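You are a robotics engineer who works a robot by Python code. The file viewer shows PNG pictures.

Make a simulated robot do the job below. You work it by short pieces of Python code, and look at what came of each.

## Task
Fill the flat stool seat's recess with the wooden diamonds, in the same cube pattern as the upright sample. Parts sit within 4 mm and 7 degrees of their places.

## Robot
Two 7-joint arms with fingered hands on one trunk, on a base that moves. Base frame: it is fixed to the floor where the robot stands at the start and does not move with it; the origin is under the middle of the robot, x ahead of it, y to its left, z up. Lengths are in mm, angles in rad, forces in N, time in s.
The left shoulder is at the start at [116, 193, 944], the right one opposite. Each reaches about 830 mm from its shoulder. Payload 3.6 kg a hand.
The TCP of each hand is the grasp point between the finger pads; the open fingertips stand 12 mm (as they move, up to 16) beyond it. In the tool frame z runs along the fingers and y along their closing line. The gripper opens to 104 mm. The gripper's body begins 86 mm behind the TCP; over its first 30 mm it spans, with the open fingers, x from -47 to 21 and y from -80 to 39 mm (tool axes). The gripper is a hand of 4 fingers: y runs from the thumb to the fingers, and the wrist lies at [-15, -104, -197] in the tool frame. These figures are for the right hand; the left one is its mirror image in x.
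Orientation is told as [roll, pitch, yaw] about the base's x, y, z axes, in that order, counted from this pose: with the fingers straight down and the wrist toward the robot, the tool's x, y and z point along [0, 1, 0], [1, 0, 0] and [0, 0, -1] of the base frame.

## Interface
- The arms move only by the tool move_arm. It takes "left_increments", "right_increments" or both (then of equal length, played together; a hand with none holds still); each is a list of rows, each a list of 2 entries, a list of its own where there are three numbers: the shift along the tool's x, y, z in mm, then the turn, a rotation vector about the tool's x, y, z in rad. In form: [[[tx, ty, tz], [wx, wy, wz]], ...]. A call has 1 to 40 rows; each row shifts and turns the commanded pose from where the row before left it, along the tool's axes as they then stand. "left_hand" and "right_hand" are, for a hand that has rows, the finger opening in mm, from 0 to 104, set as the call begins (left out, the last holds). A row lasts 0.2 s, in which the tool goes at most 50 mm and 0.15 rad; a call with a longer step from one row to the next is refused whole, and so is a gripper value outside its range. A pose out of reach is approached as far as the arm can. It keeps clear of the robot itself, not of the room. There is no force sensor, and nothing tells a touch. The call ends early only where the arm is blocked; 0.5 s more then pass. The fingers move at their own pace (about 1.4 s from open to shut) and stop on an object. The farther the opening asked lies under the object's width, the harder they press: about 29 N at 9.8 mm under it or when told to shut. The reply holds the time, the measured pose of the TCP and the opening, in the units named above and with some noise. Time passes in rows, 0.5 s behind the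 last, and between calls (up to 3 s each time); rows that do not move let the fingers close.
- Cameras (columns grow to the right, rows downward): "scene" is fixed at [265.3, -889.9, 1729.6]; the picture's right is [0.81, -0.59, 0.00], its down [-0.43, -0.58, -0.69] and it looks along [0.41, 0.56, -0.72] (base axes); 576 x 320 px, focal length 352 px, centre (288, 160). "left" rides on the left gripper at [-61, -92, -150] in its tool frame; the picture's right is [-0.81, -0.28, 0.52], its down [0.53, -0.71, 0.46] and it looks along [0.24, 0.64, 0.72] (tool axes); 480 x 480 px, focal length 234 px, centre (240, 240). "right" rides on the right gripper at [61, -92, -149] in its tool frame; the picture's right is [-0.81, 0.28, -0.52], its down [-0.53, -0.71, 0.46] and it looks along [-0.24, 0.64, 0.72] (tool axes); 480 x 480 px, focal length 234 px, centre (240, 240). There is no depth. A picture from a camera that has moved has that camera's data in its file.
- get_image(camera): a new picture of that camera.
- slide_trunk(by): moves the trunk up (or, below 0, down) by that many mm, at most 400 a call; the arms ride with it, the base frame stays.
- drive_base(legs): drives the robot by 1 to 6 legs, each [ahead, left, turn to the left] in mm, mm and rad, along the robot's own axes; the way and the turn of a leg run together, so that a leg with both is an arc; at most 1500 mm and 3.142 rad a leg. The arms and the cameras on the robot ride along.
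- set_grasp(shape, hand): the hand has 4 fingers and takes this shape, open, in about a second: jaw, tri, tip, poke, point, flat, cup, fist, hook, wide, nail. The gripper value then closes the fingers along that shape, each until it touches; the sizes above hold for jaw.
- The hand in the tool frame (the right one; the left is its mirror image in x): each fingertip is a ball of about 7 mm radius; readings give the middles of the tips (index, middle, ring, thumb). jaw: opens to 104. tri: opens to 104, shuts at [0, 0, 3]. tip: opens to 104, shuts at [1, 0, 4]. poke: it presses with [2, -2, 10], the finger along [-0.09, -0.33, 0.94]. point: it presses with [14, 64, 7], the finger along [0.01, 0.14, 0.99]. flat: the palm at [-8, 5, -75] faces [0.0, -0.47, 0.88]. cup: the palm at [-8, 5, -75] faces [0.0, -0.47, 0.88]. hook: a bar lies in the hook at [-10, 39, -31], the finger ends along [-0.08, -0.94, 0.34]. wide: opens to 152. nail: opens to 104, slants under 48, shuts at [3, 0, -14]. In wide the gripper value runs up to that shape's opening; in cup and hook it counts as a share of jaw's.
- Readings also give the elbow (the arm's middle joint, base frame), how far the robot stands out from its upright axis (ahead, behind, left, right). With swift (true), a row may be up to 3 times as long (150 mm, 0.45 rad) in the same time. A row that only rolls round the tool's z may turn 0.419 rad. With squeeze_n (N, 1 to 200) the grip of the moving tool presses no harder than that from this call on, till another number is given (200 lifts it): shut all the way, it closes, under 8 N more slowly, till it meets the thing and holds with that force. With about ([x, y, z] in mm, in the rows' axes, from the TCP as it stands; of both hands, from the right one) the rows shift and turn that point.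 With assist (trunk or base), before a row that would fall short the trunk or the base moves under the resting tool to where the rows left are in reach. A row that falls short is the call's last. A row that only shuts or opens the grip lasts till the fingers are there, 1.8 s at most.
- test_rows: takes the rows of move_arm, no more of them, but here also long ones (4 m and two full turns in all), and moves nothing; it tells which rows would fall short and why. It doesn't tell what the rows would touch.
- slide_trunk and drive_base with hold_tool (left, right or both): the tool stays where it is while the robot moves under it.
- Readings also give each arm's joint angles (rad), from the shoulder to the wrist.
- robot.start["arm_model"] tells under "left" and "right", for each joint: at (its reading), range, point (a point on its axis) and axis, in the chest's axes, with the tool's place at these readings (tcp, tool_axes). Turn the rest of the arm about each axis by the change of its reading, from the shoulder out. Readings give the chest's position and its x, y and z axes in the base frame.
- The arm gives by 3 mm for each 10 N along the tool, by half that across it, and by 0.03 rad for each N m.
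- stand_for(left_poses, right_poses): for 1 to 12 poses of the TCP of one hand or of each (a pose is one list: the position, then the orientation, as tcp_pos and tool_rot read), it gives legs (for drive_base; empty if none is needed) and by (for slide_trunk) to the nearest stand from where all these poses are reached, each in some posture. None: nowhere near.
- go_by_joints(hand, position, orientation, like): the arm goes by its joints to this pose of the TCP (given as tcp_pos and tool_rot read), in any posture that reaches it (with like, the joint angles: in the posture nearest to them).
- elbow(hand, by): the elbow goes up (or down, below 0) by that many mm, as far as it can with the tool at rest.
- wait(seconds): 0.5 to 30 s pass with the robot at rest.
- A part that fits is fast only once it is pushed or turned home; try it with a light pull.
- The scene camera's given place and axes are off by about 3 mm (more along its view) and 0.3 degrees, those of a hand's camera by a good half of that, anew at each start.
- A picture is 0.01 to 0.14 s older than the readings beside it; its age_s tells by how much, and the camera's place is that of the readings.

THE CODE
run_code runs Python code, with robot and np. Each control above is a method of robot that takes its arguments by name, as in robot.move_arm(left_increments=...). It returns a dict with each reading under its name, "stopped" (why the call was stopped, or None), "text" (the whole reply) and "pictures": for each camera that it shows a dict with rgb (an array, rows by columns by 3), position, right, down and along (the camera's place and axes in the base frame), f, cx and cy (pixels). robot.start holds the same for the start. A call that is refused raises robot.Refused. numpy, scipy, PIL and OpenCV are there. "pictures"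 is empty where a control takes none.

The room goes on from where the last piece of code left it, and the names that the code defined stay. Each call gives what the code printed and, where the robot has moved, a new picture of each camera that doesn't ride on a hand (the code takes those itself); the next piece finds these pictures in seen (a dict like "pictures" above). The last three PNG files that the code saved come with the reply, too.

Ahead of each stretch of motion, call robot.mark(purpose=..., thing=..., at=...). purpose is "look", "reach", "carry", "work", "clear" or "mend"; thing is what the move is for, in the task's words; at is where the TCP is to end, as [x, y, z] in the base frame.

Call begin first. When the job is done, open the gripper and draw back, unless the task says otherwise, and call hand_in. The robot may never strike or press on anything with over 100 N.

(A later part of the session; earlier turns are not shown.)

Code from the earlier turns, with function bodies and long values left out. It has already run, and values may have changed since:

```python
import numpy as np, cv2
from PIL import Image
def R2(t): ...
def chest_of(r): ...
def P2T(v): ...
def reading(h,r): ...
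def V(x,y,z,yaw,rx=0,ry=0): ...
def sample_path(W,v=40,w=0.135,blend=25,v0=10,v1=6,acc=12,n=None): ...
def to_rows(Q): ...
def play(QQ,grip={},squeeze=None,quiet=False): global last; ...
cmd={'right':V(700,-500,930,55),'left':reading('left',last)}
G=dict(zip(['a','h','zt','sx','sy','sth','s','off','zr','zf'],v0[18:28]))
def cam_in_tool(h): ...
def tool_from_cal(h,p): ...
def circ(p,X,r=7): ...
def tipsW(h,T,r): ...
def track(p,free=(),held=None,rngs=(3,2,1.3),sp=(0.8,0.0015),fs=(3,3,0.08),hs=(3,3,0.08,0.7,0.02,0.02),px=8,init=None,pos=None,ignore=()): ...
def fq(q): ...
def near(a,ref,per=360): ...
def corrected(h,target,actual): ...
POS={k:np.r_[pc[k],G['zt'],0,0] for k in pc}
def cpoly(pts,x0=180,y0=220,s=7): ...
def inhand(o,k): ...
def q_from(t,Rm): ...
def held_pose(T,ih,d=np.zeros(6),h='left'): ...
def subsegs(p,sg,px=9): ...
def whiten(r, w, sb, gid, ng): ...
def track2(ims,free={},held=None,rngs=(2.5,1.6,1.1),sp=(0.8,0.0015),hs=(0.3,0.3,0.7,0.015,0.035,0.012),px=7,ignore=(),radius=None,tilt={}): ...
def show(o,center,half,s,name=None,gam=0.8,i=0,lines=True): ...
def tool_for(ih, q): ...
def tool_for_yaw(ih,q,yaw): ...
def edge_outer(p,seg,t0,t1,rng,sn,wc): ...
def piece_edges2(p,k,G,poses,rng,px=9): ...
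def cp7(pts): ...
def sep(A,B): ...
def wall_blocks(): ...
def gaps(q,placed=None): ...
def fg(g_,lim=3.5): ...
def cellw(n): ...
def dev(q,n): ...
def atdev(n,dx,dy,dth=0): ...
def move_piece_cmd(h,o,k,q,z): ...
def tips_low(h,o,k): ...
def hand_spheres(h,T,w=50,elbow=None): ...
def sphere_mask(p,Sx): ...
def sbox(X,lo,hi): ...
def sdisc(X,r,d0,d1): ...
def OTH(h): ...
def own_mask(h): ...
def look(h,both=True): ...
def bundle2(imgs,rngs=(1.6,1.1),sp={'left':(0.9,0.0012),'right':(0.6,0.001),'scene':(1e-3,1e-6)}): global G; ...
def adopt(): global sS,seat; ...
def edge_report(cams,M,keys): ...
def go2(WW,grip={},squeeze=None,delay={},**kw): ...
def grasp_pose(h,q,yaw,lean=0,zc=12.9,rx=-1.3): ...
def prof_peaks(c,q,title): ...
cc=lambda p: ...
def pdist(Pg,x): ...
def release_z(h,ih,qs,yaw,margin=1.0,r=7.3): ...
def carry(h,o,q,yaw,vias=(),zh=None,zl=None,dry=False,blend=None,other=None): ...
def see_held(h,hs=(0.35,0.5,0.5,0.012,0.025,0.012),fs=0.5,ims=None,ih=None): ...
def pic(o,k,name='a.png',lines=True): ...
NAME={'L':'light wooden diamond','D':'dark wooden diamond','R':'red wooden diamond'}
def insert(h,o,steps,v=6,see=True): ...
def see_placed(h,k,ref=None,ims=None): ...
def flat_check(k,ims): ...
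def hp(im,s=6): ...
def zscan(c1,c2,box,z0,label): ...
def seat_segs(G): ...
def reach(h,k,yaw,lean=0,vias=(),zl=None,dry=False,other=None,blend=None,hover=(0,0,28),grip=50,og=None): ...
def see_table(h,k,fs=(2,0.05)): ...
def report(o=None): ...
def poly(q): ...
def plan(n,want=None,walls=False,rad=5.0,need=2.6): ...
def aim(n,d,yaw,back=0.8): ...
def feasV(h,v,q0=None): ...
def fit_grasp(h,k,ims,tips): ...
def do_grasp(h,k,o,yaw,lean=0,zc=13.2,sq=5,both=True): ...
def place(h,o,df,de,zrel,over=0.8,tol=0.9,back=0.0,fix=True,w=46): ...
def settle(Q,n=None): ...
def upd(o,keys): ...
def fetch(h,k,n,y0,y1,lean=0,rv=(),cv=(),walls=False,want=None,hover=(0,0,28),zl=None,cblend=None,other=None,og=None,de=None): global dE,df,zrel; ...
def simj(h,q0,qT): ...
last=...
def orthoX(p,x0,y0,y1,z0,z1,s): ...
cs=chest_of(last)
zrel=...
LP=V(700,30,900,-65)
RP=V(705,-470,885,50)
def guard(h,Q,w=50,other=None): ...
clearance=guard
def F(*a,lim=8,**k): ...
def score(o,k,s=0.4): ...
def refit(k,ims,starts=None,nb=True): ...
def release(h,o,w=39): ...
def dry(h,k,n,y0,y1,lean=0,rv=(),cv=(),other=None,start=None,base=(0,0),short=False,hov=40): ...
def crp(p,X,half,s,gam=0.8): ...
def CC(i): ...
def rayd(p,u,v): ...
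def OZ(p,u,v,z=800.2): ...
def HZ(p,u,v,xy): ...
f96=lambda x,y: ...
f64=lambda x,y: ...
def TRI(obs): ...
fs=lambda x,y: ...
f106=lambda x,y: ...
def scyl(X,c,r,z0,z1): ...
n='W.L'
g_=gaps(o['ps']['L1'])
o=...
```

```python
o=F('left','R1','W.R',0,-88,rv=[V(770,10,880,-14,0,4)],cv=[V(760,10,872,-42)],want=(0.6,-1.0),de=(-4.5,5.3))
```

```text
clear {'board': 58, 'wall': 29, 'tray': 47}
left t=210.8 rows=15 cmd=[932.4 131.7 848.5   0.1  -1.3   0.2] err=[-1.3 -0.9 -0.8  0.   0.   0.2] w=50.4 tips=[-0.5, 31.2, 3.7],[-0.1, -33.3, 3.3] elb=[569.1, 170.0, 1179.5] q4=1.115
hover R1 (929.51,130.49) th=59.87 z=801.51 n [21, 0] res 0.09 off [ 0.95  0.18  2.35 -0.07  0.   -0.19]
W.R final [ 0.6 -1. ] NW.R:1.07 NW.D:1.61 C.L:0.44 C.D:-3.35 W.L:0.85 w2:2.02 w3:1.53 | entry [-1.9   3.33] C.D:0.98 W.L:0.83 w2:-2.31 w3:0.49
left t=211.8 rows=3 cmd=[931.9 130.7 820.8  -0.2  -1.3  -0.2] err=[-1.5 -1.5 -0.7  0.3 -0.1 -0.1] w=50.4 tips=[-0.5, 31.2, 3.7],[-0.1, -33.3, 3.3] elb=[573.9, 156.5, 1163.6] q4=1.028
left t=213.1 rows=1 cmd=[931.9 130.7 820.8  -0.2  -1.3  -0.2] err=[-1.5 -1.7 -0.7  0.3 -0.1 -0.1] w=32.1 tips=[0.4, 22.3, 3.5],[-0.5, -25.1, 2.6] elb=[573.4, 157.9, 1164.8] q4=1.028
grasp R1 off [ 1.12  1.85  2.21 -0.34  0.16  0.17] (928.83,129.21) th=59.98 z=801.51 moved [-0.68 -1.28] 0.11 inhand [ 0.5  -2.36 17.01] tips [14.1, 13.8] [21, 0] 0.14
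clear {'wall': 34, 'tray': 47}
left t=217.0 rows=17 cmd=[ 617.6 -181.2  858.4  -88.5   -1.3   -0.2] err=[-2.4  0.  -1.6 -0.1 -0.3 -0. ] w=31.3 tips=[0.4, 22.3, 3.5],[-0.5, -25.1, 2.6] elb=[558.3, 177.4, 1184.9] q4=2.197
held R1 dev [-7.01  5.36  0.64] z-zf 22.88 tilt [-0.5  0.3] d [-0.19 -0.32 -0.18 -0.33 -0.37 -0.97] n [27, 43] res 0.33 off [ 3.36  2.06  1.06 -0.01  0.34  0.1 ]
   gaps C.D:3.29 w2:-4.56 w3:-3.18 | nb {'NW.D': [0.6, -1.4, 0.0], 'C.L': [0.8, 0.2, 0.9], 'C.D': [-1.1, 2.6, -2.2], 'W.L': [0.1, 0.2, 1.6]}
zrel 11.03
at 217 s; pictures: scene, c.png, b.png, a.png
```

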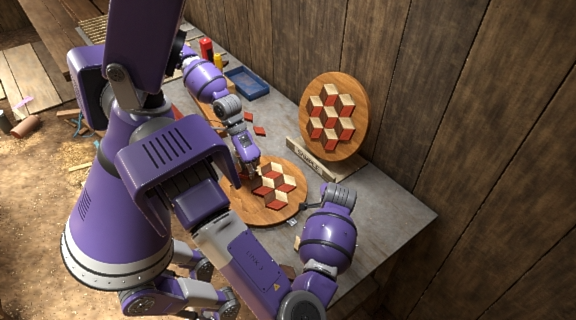

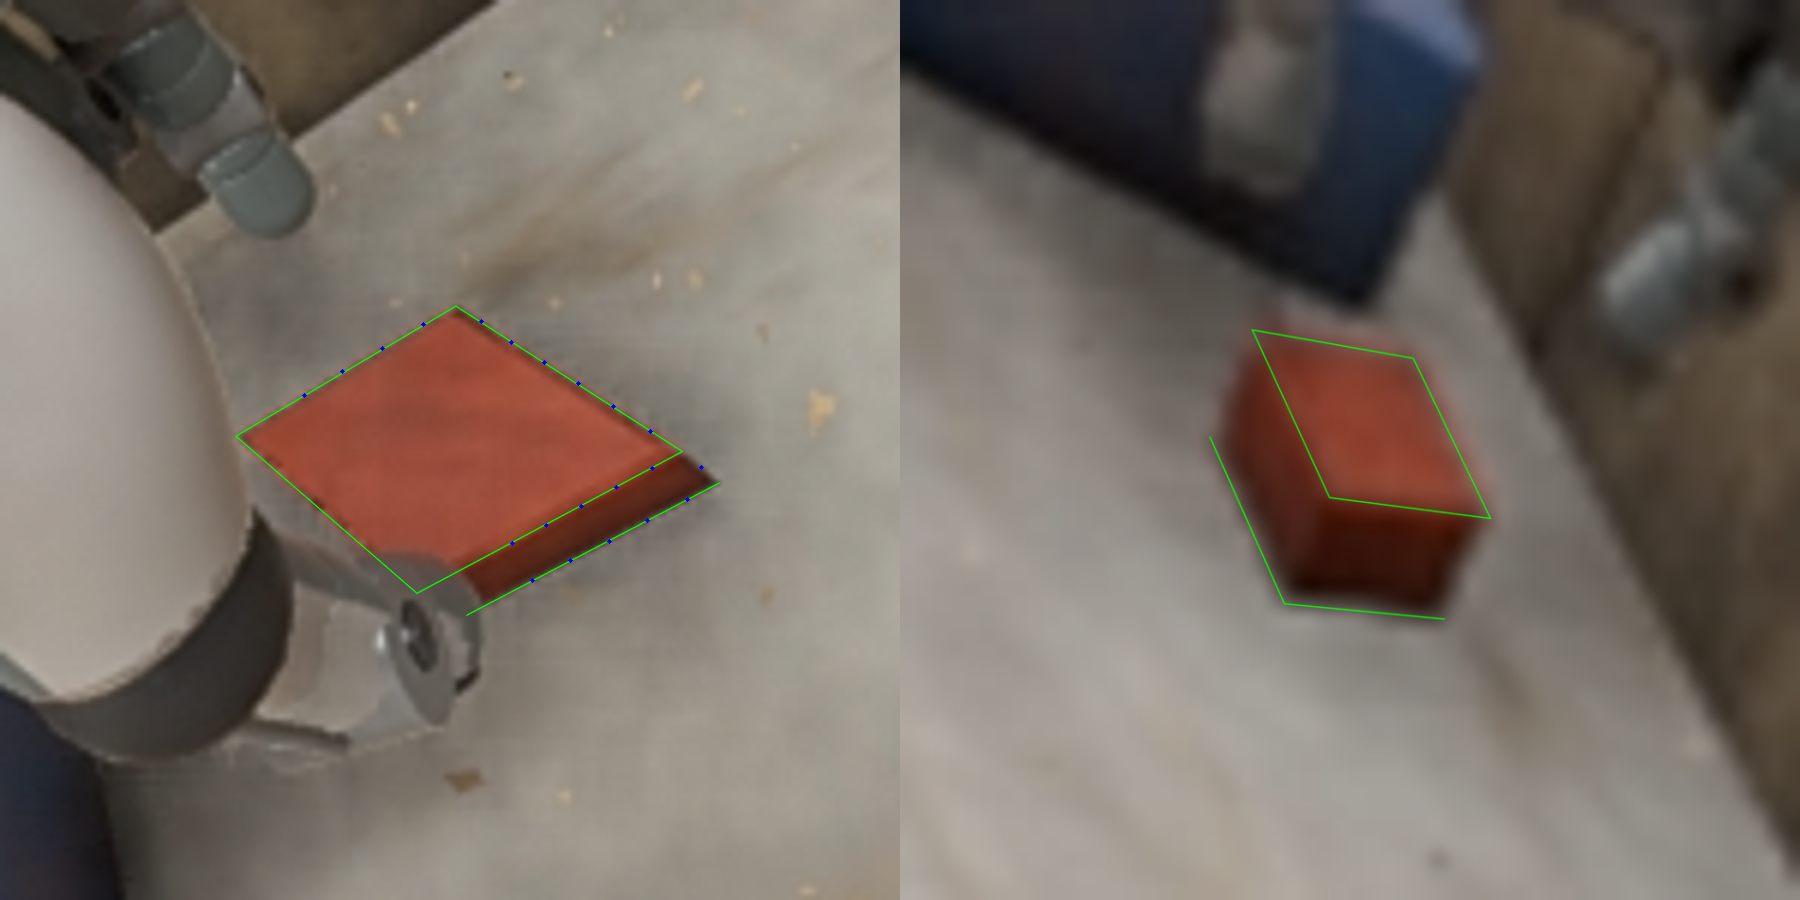

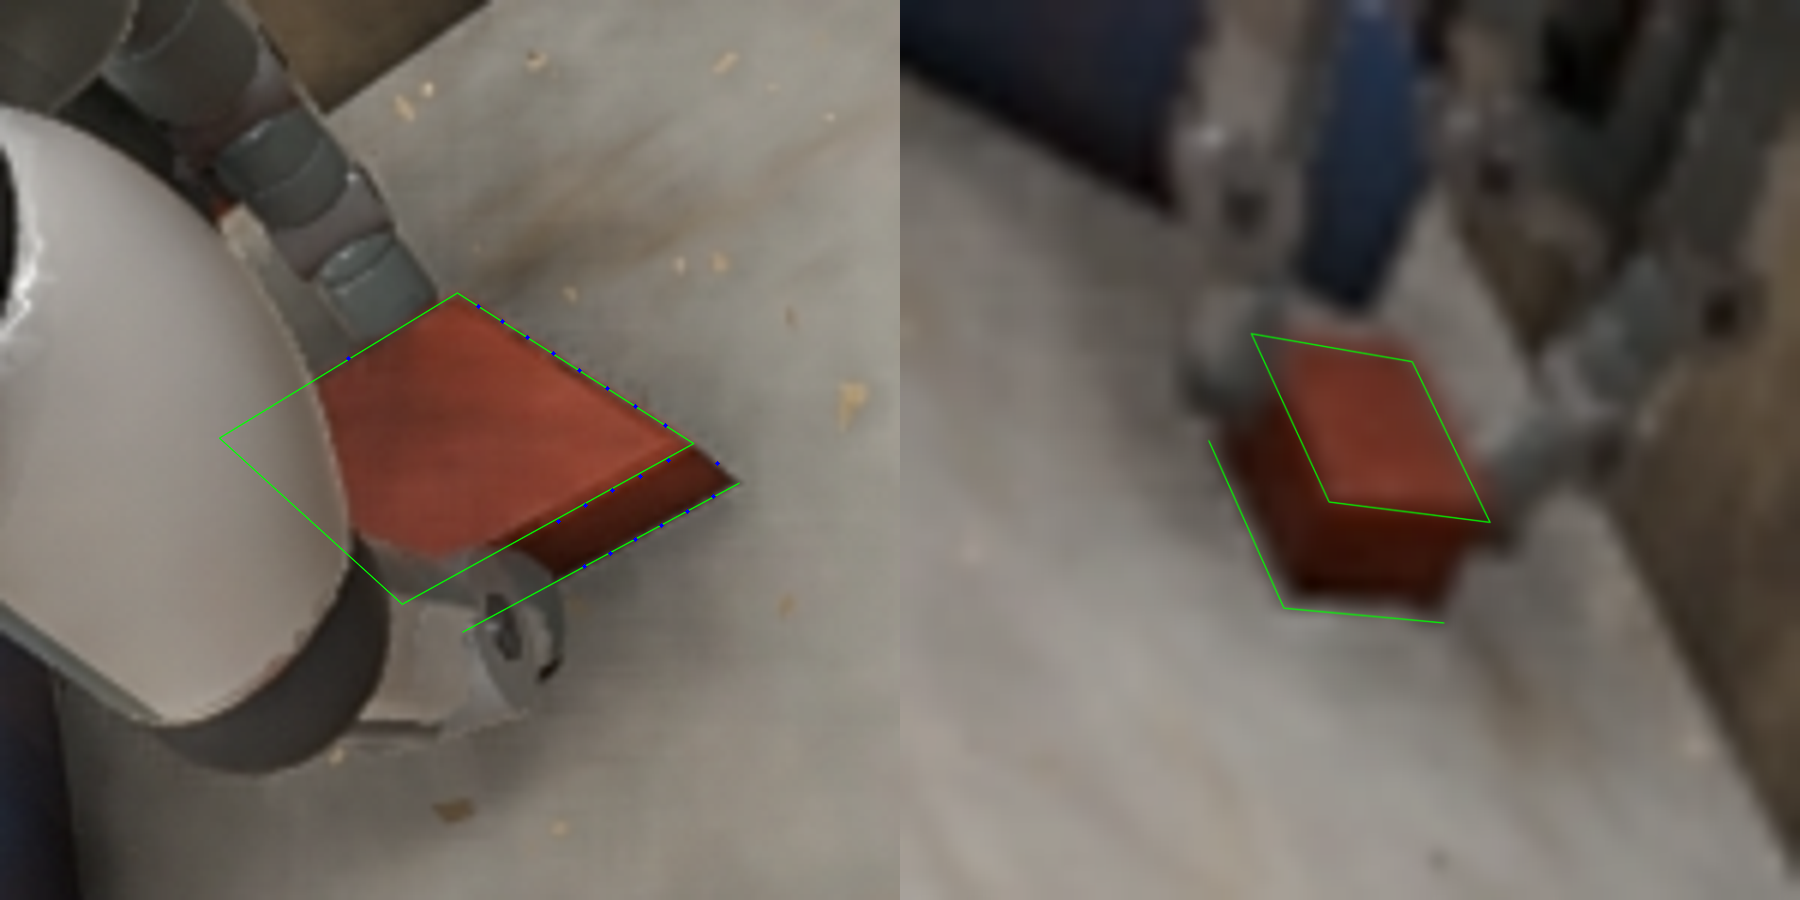

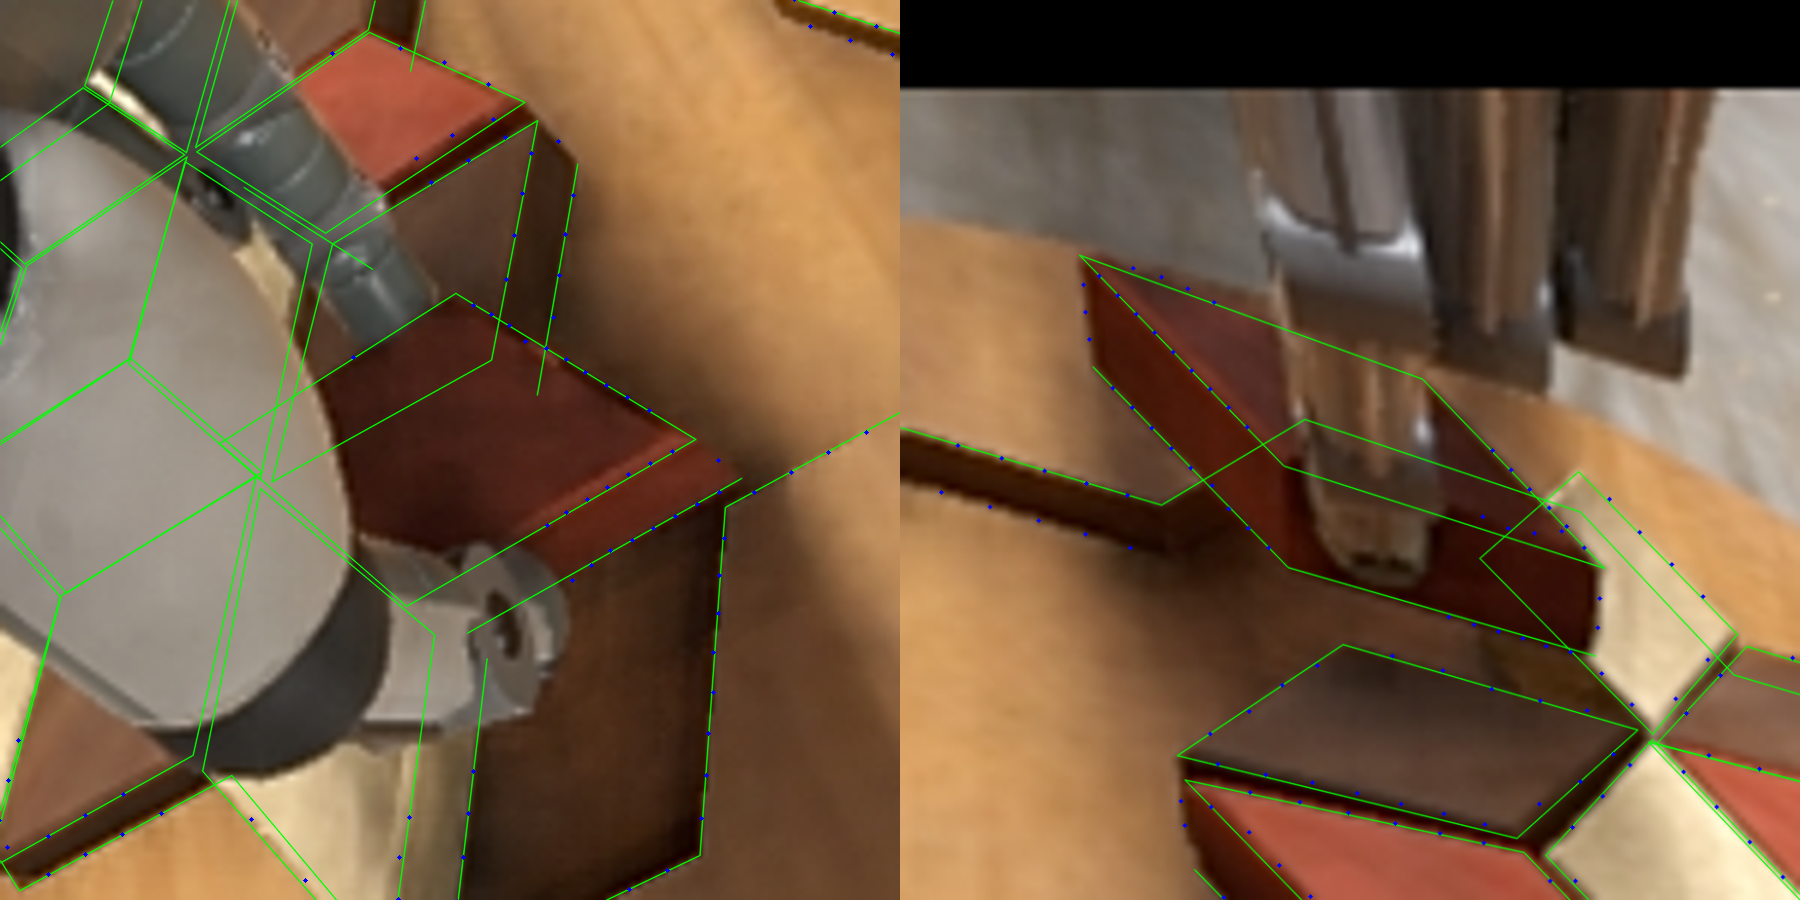

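```python
n='W.R';o=insert('left',o,[(atdev(n,-5.0,5.0),zrel+0.4),(atdev(n,0.5,-1.5),zrel)]);pic(o,'R1')
```

```text
left t=218.6 rows=8 cmd=[ 625.2 -187.9  846.6  -89.1   -1.3   -0.2] err=[-1.4 -0.6 -1.6  0.2  0.  -0.4] w=30.9 tips=[0.4, 22.3, 3.5],[-0.5, -25.1, 2.6] elb=[569.6, 166.0, 1178.0] q4=2.135
held R1 dev [ 1.28 -1.47 -0.38] z-zf 10.47 tilt [-0.2  0.8] d [ 0.12 -0.48 -0.29 -0.32 -0.56 -0.4 ] n [23, 31] res 0.23 off [ 2.76  2.25  1.73 -0.22  0.04  0.43]
   gaps NW.R:0.39 NW.D:1.06 C.L:-0.37 C.D:-0.02 W.L:0.84 w2:2.84 w3:1.80 | nb {'NW.R': [-0.3, -0.8, 0.6], 'NW.D': [0.6, -1.4, 0.0], 'C.L': [0.8, 0.2, 0.9], 'C.R': [-0.7, -0.6, 0.5], 'C.D': [-0.7, -0.6, -0.8], 'W.L': [0.4, 0.3, 0.9]}
at 219 s; pictures: scene, a.png
```

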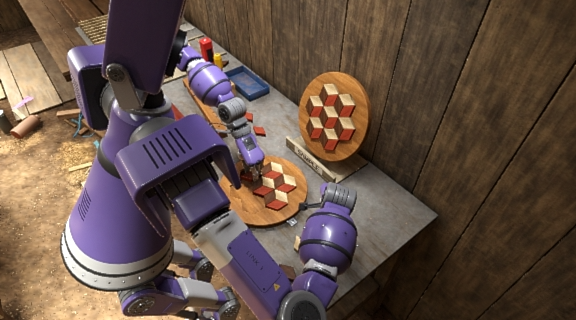

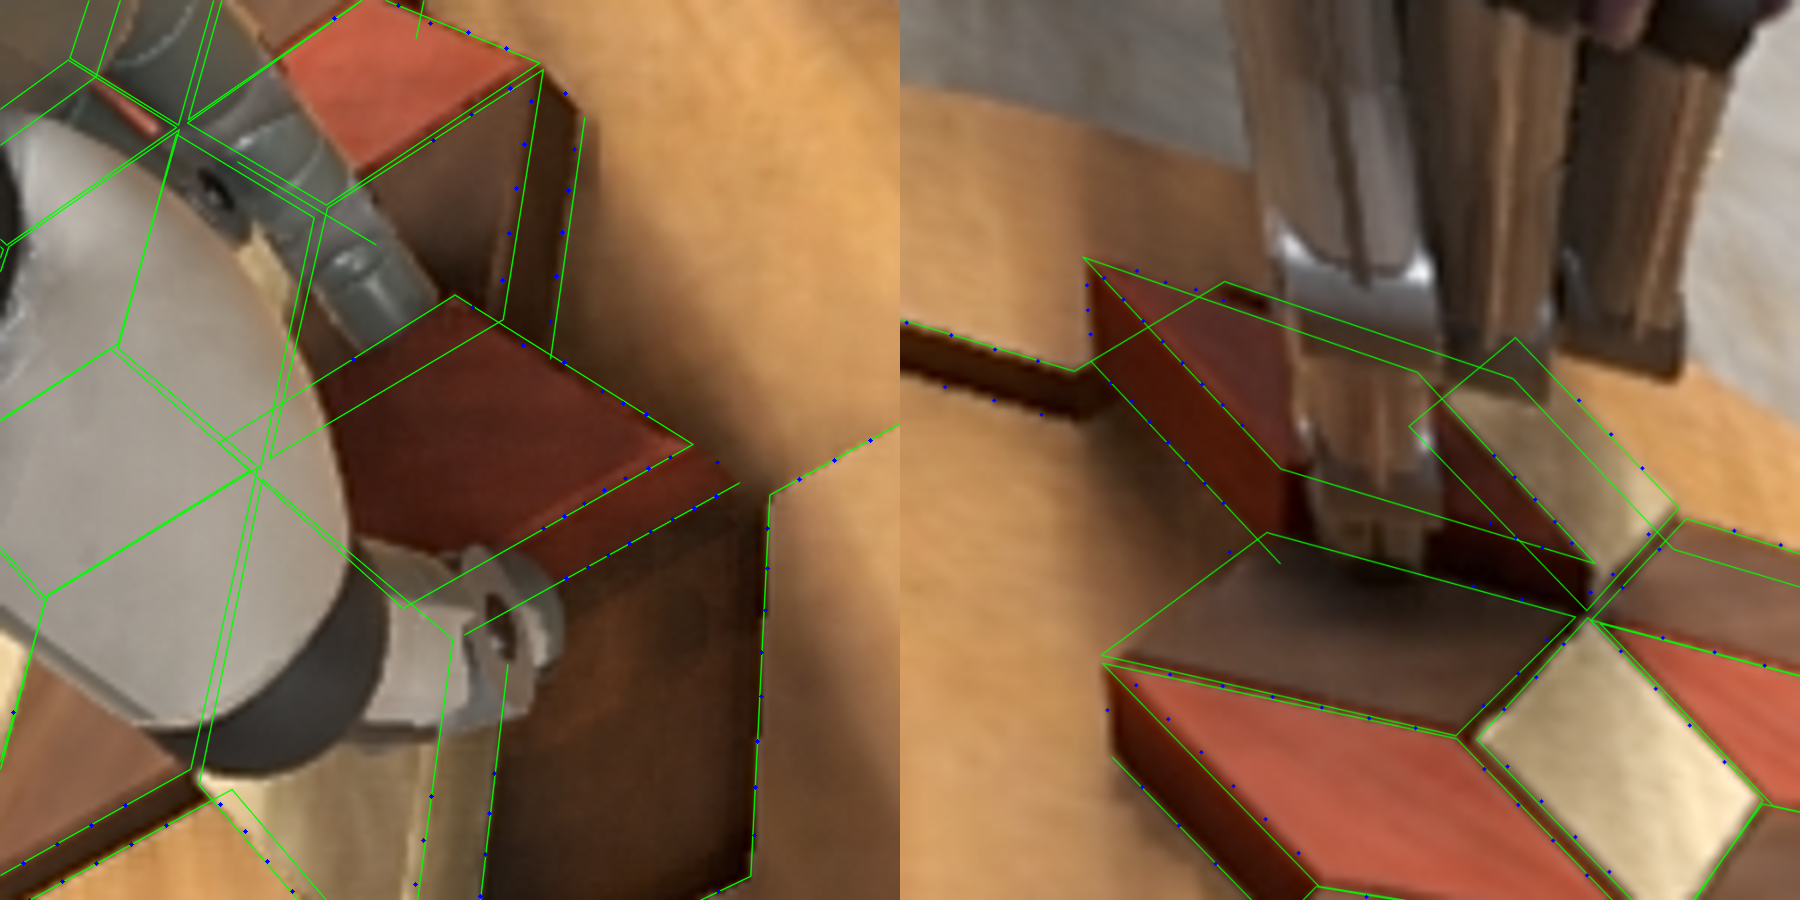

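```python
o=release('left',o)
for b in [(-120,0),(-150,0),(-130,-60),(-150,60)]:
    print(b)
    dry('right','L6','SE.L',10,32,base=b,other=LP)
    dry('right','D5','SE.D',41,-28,base=b,other=LP);dry('right','D5','SE.D',-21,92,base=b,other=LP)
    dry('left','R2','SE.R',-32,32,base=b,other=RP);dry('left','R2','SE.R',28,-88,base=b,other=RP)
```

```text
left t=219.9 rows=1 cmd=[ 625.2 -187.9  846.6  -89.1   -1.3   -0.2] err=[-1.3 -0.5 -1.7  0.3 -0.  -0.3] w=38.8 tips=[-0.8, 26.3, 3.8],[-1.0, -26.4, 2.3] elb=[569.6, 166.0, 1178.0] q4=2.135
placed R1 W.R dev [-0.66 -0.74  0.9 ] n [24, 21] res 0.23 sd [0.24 0.17 0.  ] gaps NW.R:1.83 NW.D:2.84 C.L:1.67 C.D:0.47 W.L:2.35 w2:1.75 w3:1.75
flat? R1 dev [-0.63 -0.6   1.06] z-zf 0.29 tilt [ 0.4 -0.3] sd [0.22 0.87 0.69] res 0.22
(-120, 0)
right L6 SE.L 10 32 0 rows 7 {} | ['every row is in reach']
right D5 SE.D 41 -28 0 rows 7 {} | ['every row is in reach']
right D5 SE.D -21 92 0 rows 10 {} | ['every row is in reach']
left R2 SE.R -32 32 0 rows 11 {'bar': 26} | ['every row is in reach']
left R2 SE.R 28 -88 0 rows 12 {'bar': 41} | ['every row is in reach']
(-150, 0)
right L6 SE.L 10 32 0 rows 7 {} | ['every row is in reach']
right D5 SE.D 41 -28 0 rows 7 {} | ['every row is in reach']
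right D5 SE.D -21 92 0 rows 10 {} | ['every row is in reach']
left R2 SE.R -32 32 0 rows 11 {'bar': 25} | ['every row is in reach']
left R2 SE.R 28 -88 0 rows 12 {'bar': 41} | ['every row is in reach']
(-130, -60)
right L6 SE.L 10 32 0 rows 7 {} | ['every row is in reach']
right D5 SE.D 41 -28 0 rows 7 {} | ['every row is in reach']
right D5 SE.D -21 92 0 rows 10 {} | ['every row is in reach']
left R2 SE.R -32 32 0 rows 12 {'bar': 39} | ['left hand would fall short: row 6 (row 6: the arm is stretched; short by 19.0 mm and 0.0 rad; another posture of the arm reaches the last pose; with assist the robot look']
left R2 SE.R 28 -88 0 rows 12 {'bar': 54} | ['every row is in reach']
(-150, 60)
right L6 SE.L 10 32 0 rows 7 {} | ['every row is in reach']
right D5 SE.D 41 -28 0 rows 7 {} | ['every row is in reach']
right D5 SE.D -21 92 0 rows 10 {} | ['every row is in reach']
left R2 SE.R -32 32 0 rows 11 {'bar': 15} | ['every row is in reach']
left R2 SE.R 28 -88 0 rows 12 {'bar': 27} | ['every row is in reach']
at 220 s; pictures: scene, a.png
```

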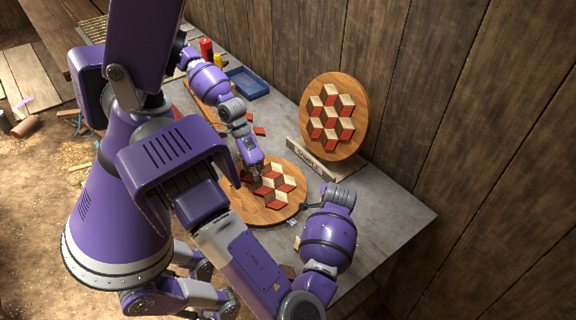

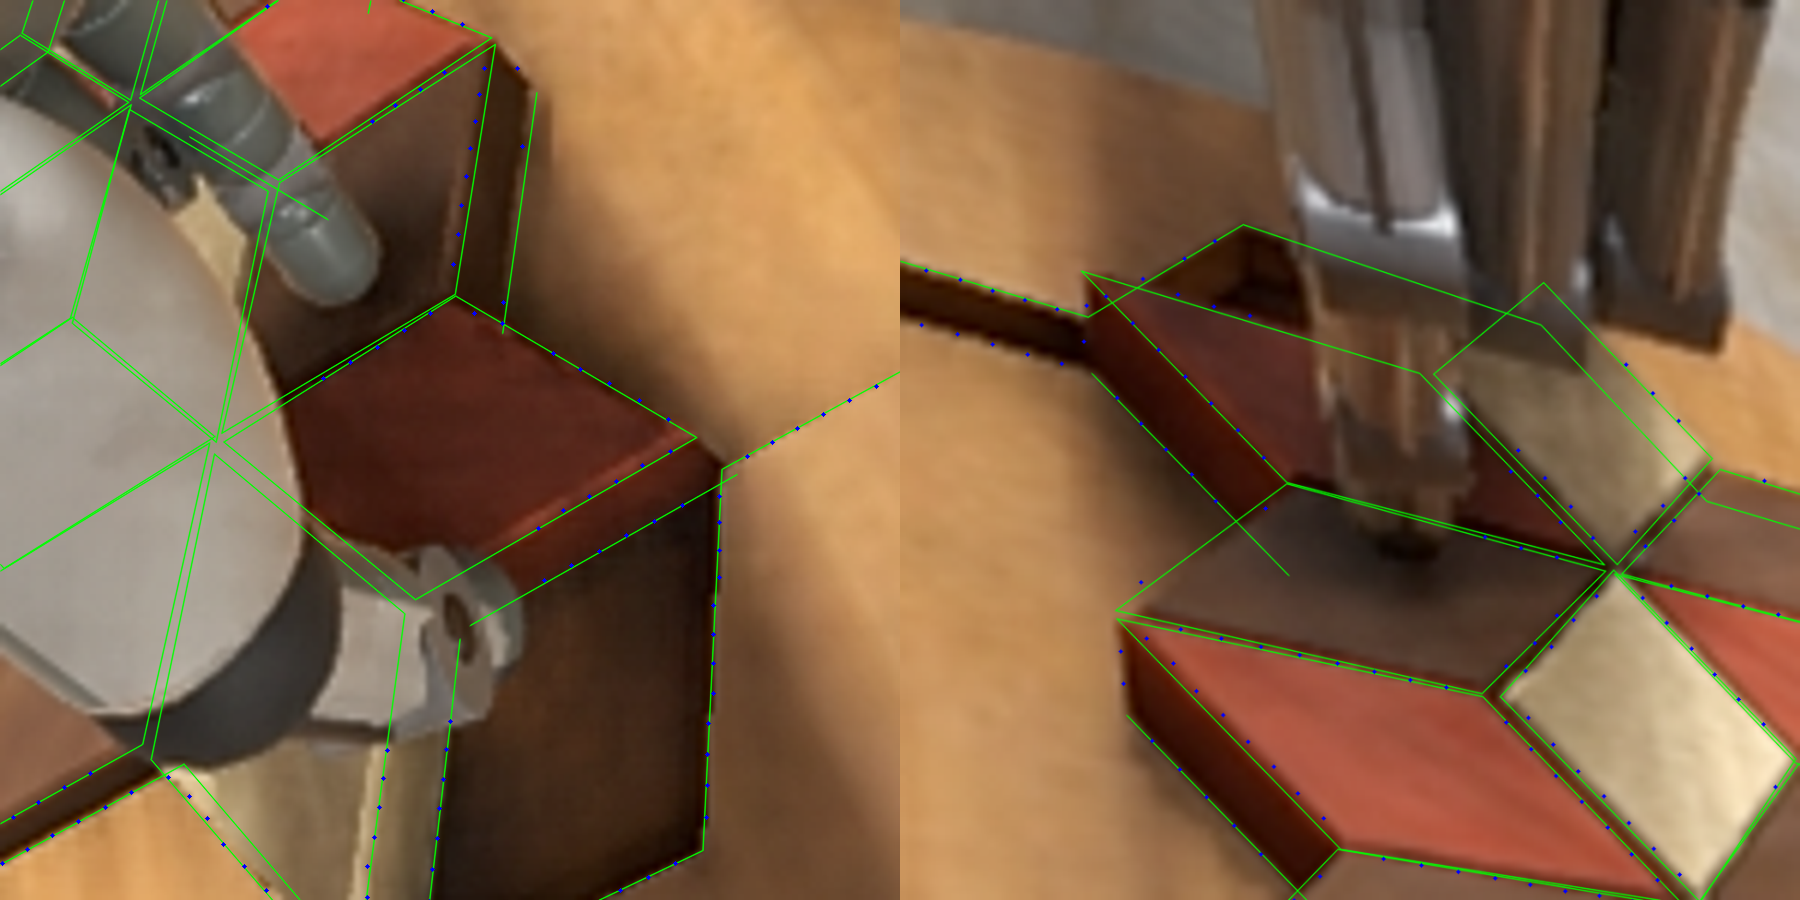

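```python
def drive(legs,**kw):
    global last,cs
    b0=np.array(last['robot x, y, heading']);r=robot.drive_base(legs=legs,**kw);last=r;b1=np.array(r['robot x, y, heading']);cs=chest_of(r)
    for h in cmd:
        if kw.get('hold_tool') in (h,'both'): continue
        v=cmd[h].copy();v[:2]=b1[:2]+R2(b1[2]-b0[2])@(v[:2]-b0[:2]);v[3]+=np.degrees(b1[2]-b0[2]);cmd[h]=v
    for h in cmd: print(h,cmd[h].round(1),'err',(reading(h,r)-cmd[h]).round(1))
    print('base',b1,'chest',r['chest position'],'stopped',r['stopped'],'t',r['time_s'])
    if r['stopped']: raise RuntimeError(r['text'])
QL=sample_path([cmd['left'],cmd['left']+V(0,0,35,0),V(800,20,900,-68)],blend=22)
t=robot.test_rows(left_increments=to_rows(QL))['text'];print(clearance('left',QL,50,[cmd['right']]),t[:120])
assert t.startswith('every')
robot.mark(purpose='clear',thing=NAME['R'],at=[800.,20.,900.]);play({'left':QL},{'left':50})
robot.mark(purpose='reach',thing=NAME['L'],at=[606.,-483.,819.]);drive([[-130,0,0]])
ims=look('right');o=track2(ims,free={k:(1,0.02) for k in ['L6','D5']},rngs=(4,2.5,1.6,1.1),sp=(2.5,0.004));print(o['dc'].round(4),o['res']['seat'],o['n']['seat'],fq(o['ps']['L6']),fq(POS['L6']))
Image.fromarray(np.hstack([ims[0]['rgb'],ims[1]['rgb']])).resize((1920,960),Image.LANCZOS).save('c.png')
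```

```text
{} every row is in reach
left fingertips at the last pose, as now bent (base frame): [[809.0, -5.0, 895.0], [805.0, 27.0, 9
left t=222.5 rows=11 cmd=[800.  20. 900. -68.   0.   0.] err=[-1.8 -0.4 -1.9 -0.2  0.1 -0.1] w=48.4 tips=[-0.5, 31.7, 4.1],[0.2, -33.1, 2.8] elb=[519.5, 208.8, 1204.5] q4=1.539
right [ 574.8 -465.3  885.    50.1    0.     0. ] err [-1.7 -4.3  0.3 -0.3 -0.1 -0.1]
left [668.9  24.9 900.  -67.9   0.    0. ] err [-2.5 -3.9 -0.1 -0.2  0.1  0.1]
base [ 174.2   -246.4      0.001] chest [209.9, -250.8, 1242.8] stopped None t 224.2
[ 0.7197  1.2032  1.2859  0.0016 -0.0016  0.0018 -1.8208 -0.2542  1.574   0.0007  0.0049 -0.0007] 0.1826547748122115 [29, 34] (603.95,-482.59) th=70.32 z=801.51 (604.23,-483.02) th=70.39 z=801.51
at 224 s; pictures: scene, c.png
```

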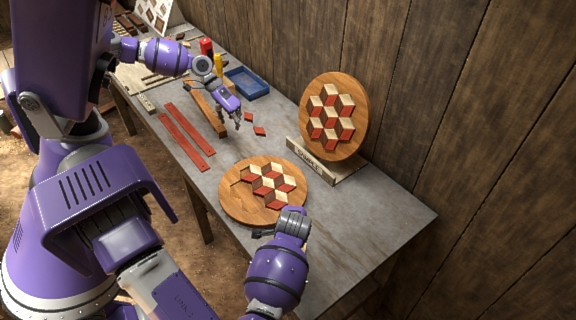

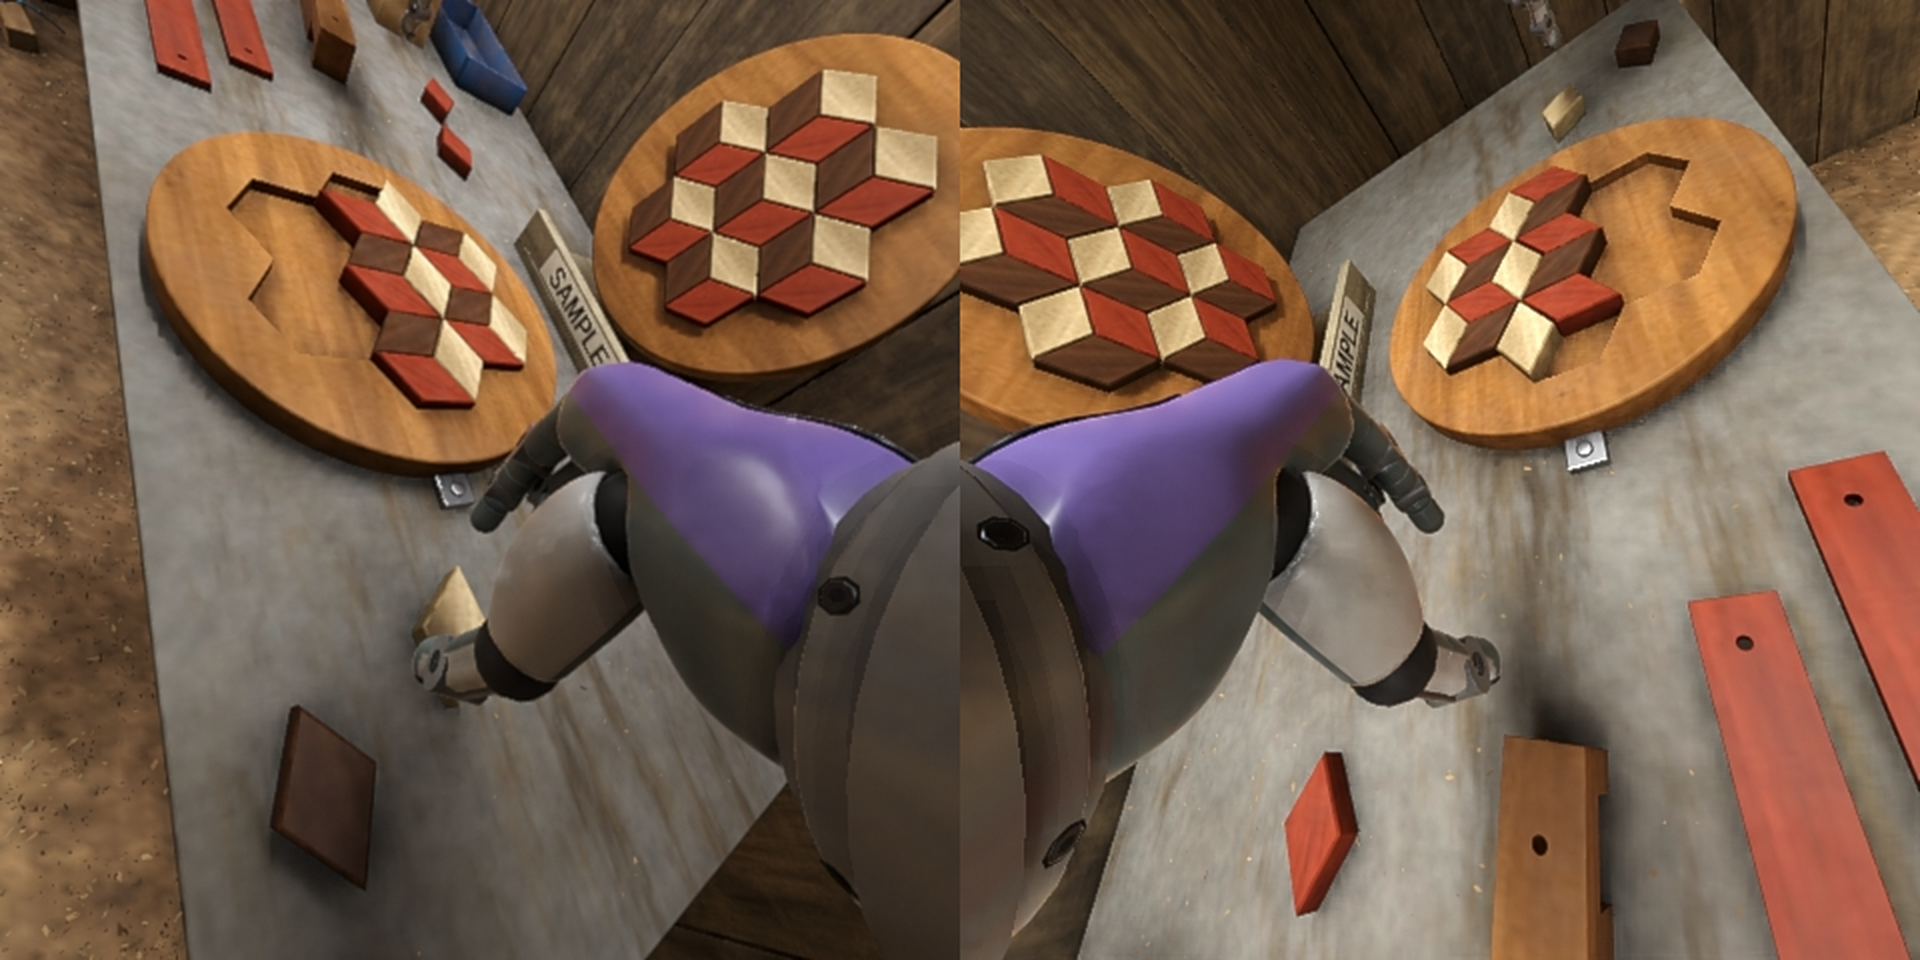

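```python
TYP={'left':np.array([-1.6,-0.4,-1.2,0,0,0]),'right':np.array([-0.8,0.3,0,0,0,0])}
def resync():
    for h in cmd:
        m=reading(h,last)-TYP[h];m[3]=near(m[3],cmd[h][3]);cmd[h][:4]=m[:4]
def drive(legs,**kw):
    global last,cs
    b0=np.array(last['robot x, y, heading']);r=robot.drive_base(legs=legs,**kw);last=r;b1=np.array(r['robot x, y, heading']);cs=chest_of(r);resync()
    print('base',b1,'chest',r['chest position'],'stopped',r['stopped'],'t',r['time_s'],{h:cmd[h].round(1) for h in cmd})
    if r['stopped']: raise RuntimeError(r['text'])
resync();print(cmd)
o=F('right','L6','SE.L',10,32,want=(0.7,-0.3))
```

```text
{'right': array([ 573.9       , -469.9       ,  885.3       ,   49.79000375,    0.        ,    0.        ]), 'left': array([668.        ,  21.4       , 901.1       , -68.12471049,   0.        ,   0.        ])}
clear {}
right t=226.1 rows=9 cmd=[ 606.8 -483.9  847.    10.4   -1.1    0.2] err=[-0.9 -0.4 -0.2  0.2 -0.2  0. ] w=48.2 tips=[0.1, 32.2, 4.2],[0.0, -32.9, 2.5] elb=[253.8, -667.3, 1017.6] q4=2.124
hover L6 (604.28,-482.67) th=70.59 z=801.51 n [25, 10] res 0.2 off [-0.27 -0.35  0.53 -0.13  0.27 -0.09]
SE.L final [ 0.7 -0.3] E.R:1.07 E.D:0.01 C.R:-0.73 C.D:1.56 w8:0.99 w9:0.99 | entry [-3.3 -0.3] E.D:3.47 C.R:2.74 w8:0.70 w9:3.18
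right t=227.1 rows=3 cmd=[ 606.3 -483.1  819.2   10.5   -1.    -0.1] err=[ 0.9  0.9 -0.6  0.3 -0.2  0.2] w=48.2 tips=[0.1, 32.2, 4.2],[0.0, -32.9, 2.5] elb=[249.1, -659.7, 1011.4] q4=2.056
right t=228.6 rows=1 cmd=[ 606.3 -483.1  819.2   10.5   -1.    -0.1] err=[ 0.9  0.9 -0.5  0.3 -0.2  0.2] w=33.5 tips=[-0.7, 24.0, 3.8],[-0.3, -22.8, 3.4] elb=[249.1, -659.7, 1011.4] q4=2.056
grasp L6 off [-0.73 -0.65  0.91 -0.15  0.28 -0.21] (606.51,-481.78) th=70.89 z=801.51 moved [2.23 0.9 ] 0.31 inhand [ 0.73 -0.75 16.76] tips [13.5, 12.8] [26, 8] 0.26
clear {}
right t=231.1 rows=11 cmd=[ 589.3 -279.7  856.8   31.3   -1.    -0.1] err=[-0.   0.4 -1.1 -0.2  0.1 -0.1] w=31.9 tips=[-0.7, 24.0, 3.8],[-0.3, -22.8, 3.4] elb=[325.2, -559.2, 960.5] q4=2.121
held L6 dev [-3.92 -1.07  0.  ] z-zf 21.64 tilt [-0.8  0.6] d [-0.06  0.28 -0.2   0.68 -0.05 -0.34] n [34, 19] res 0.16 off [-0.    0.05  1.02  0.19  0.06  0.1 ]
   gaps w8:-0.07 w9:3.33 | nb {'E.R': [0.4, -0.1, -0.6], 'E.D': [-0.3, -0.6, -0.3], 'C.R': [-0.7, -0.6, 0.5], 'C.D': [0.2, -1.4, -0.5]}
zrel 11.24
at 231 s; pictures: scene, c.png, b.png, a.png
```

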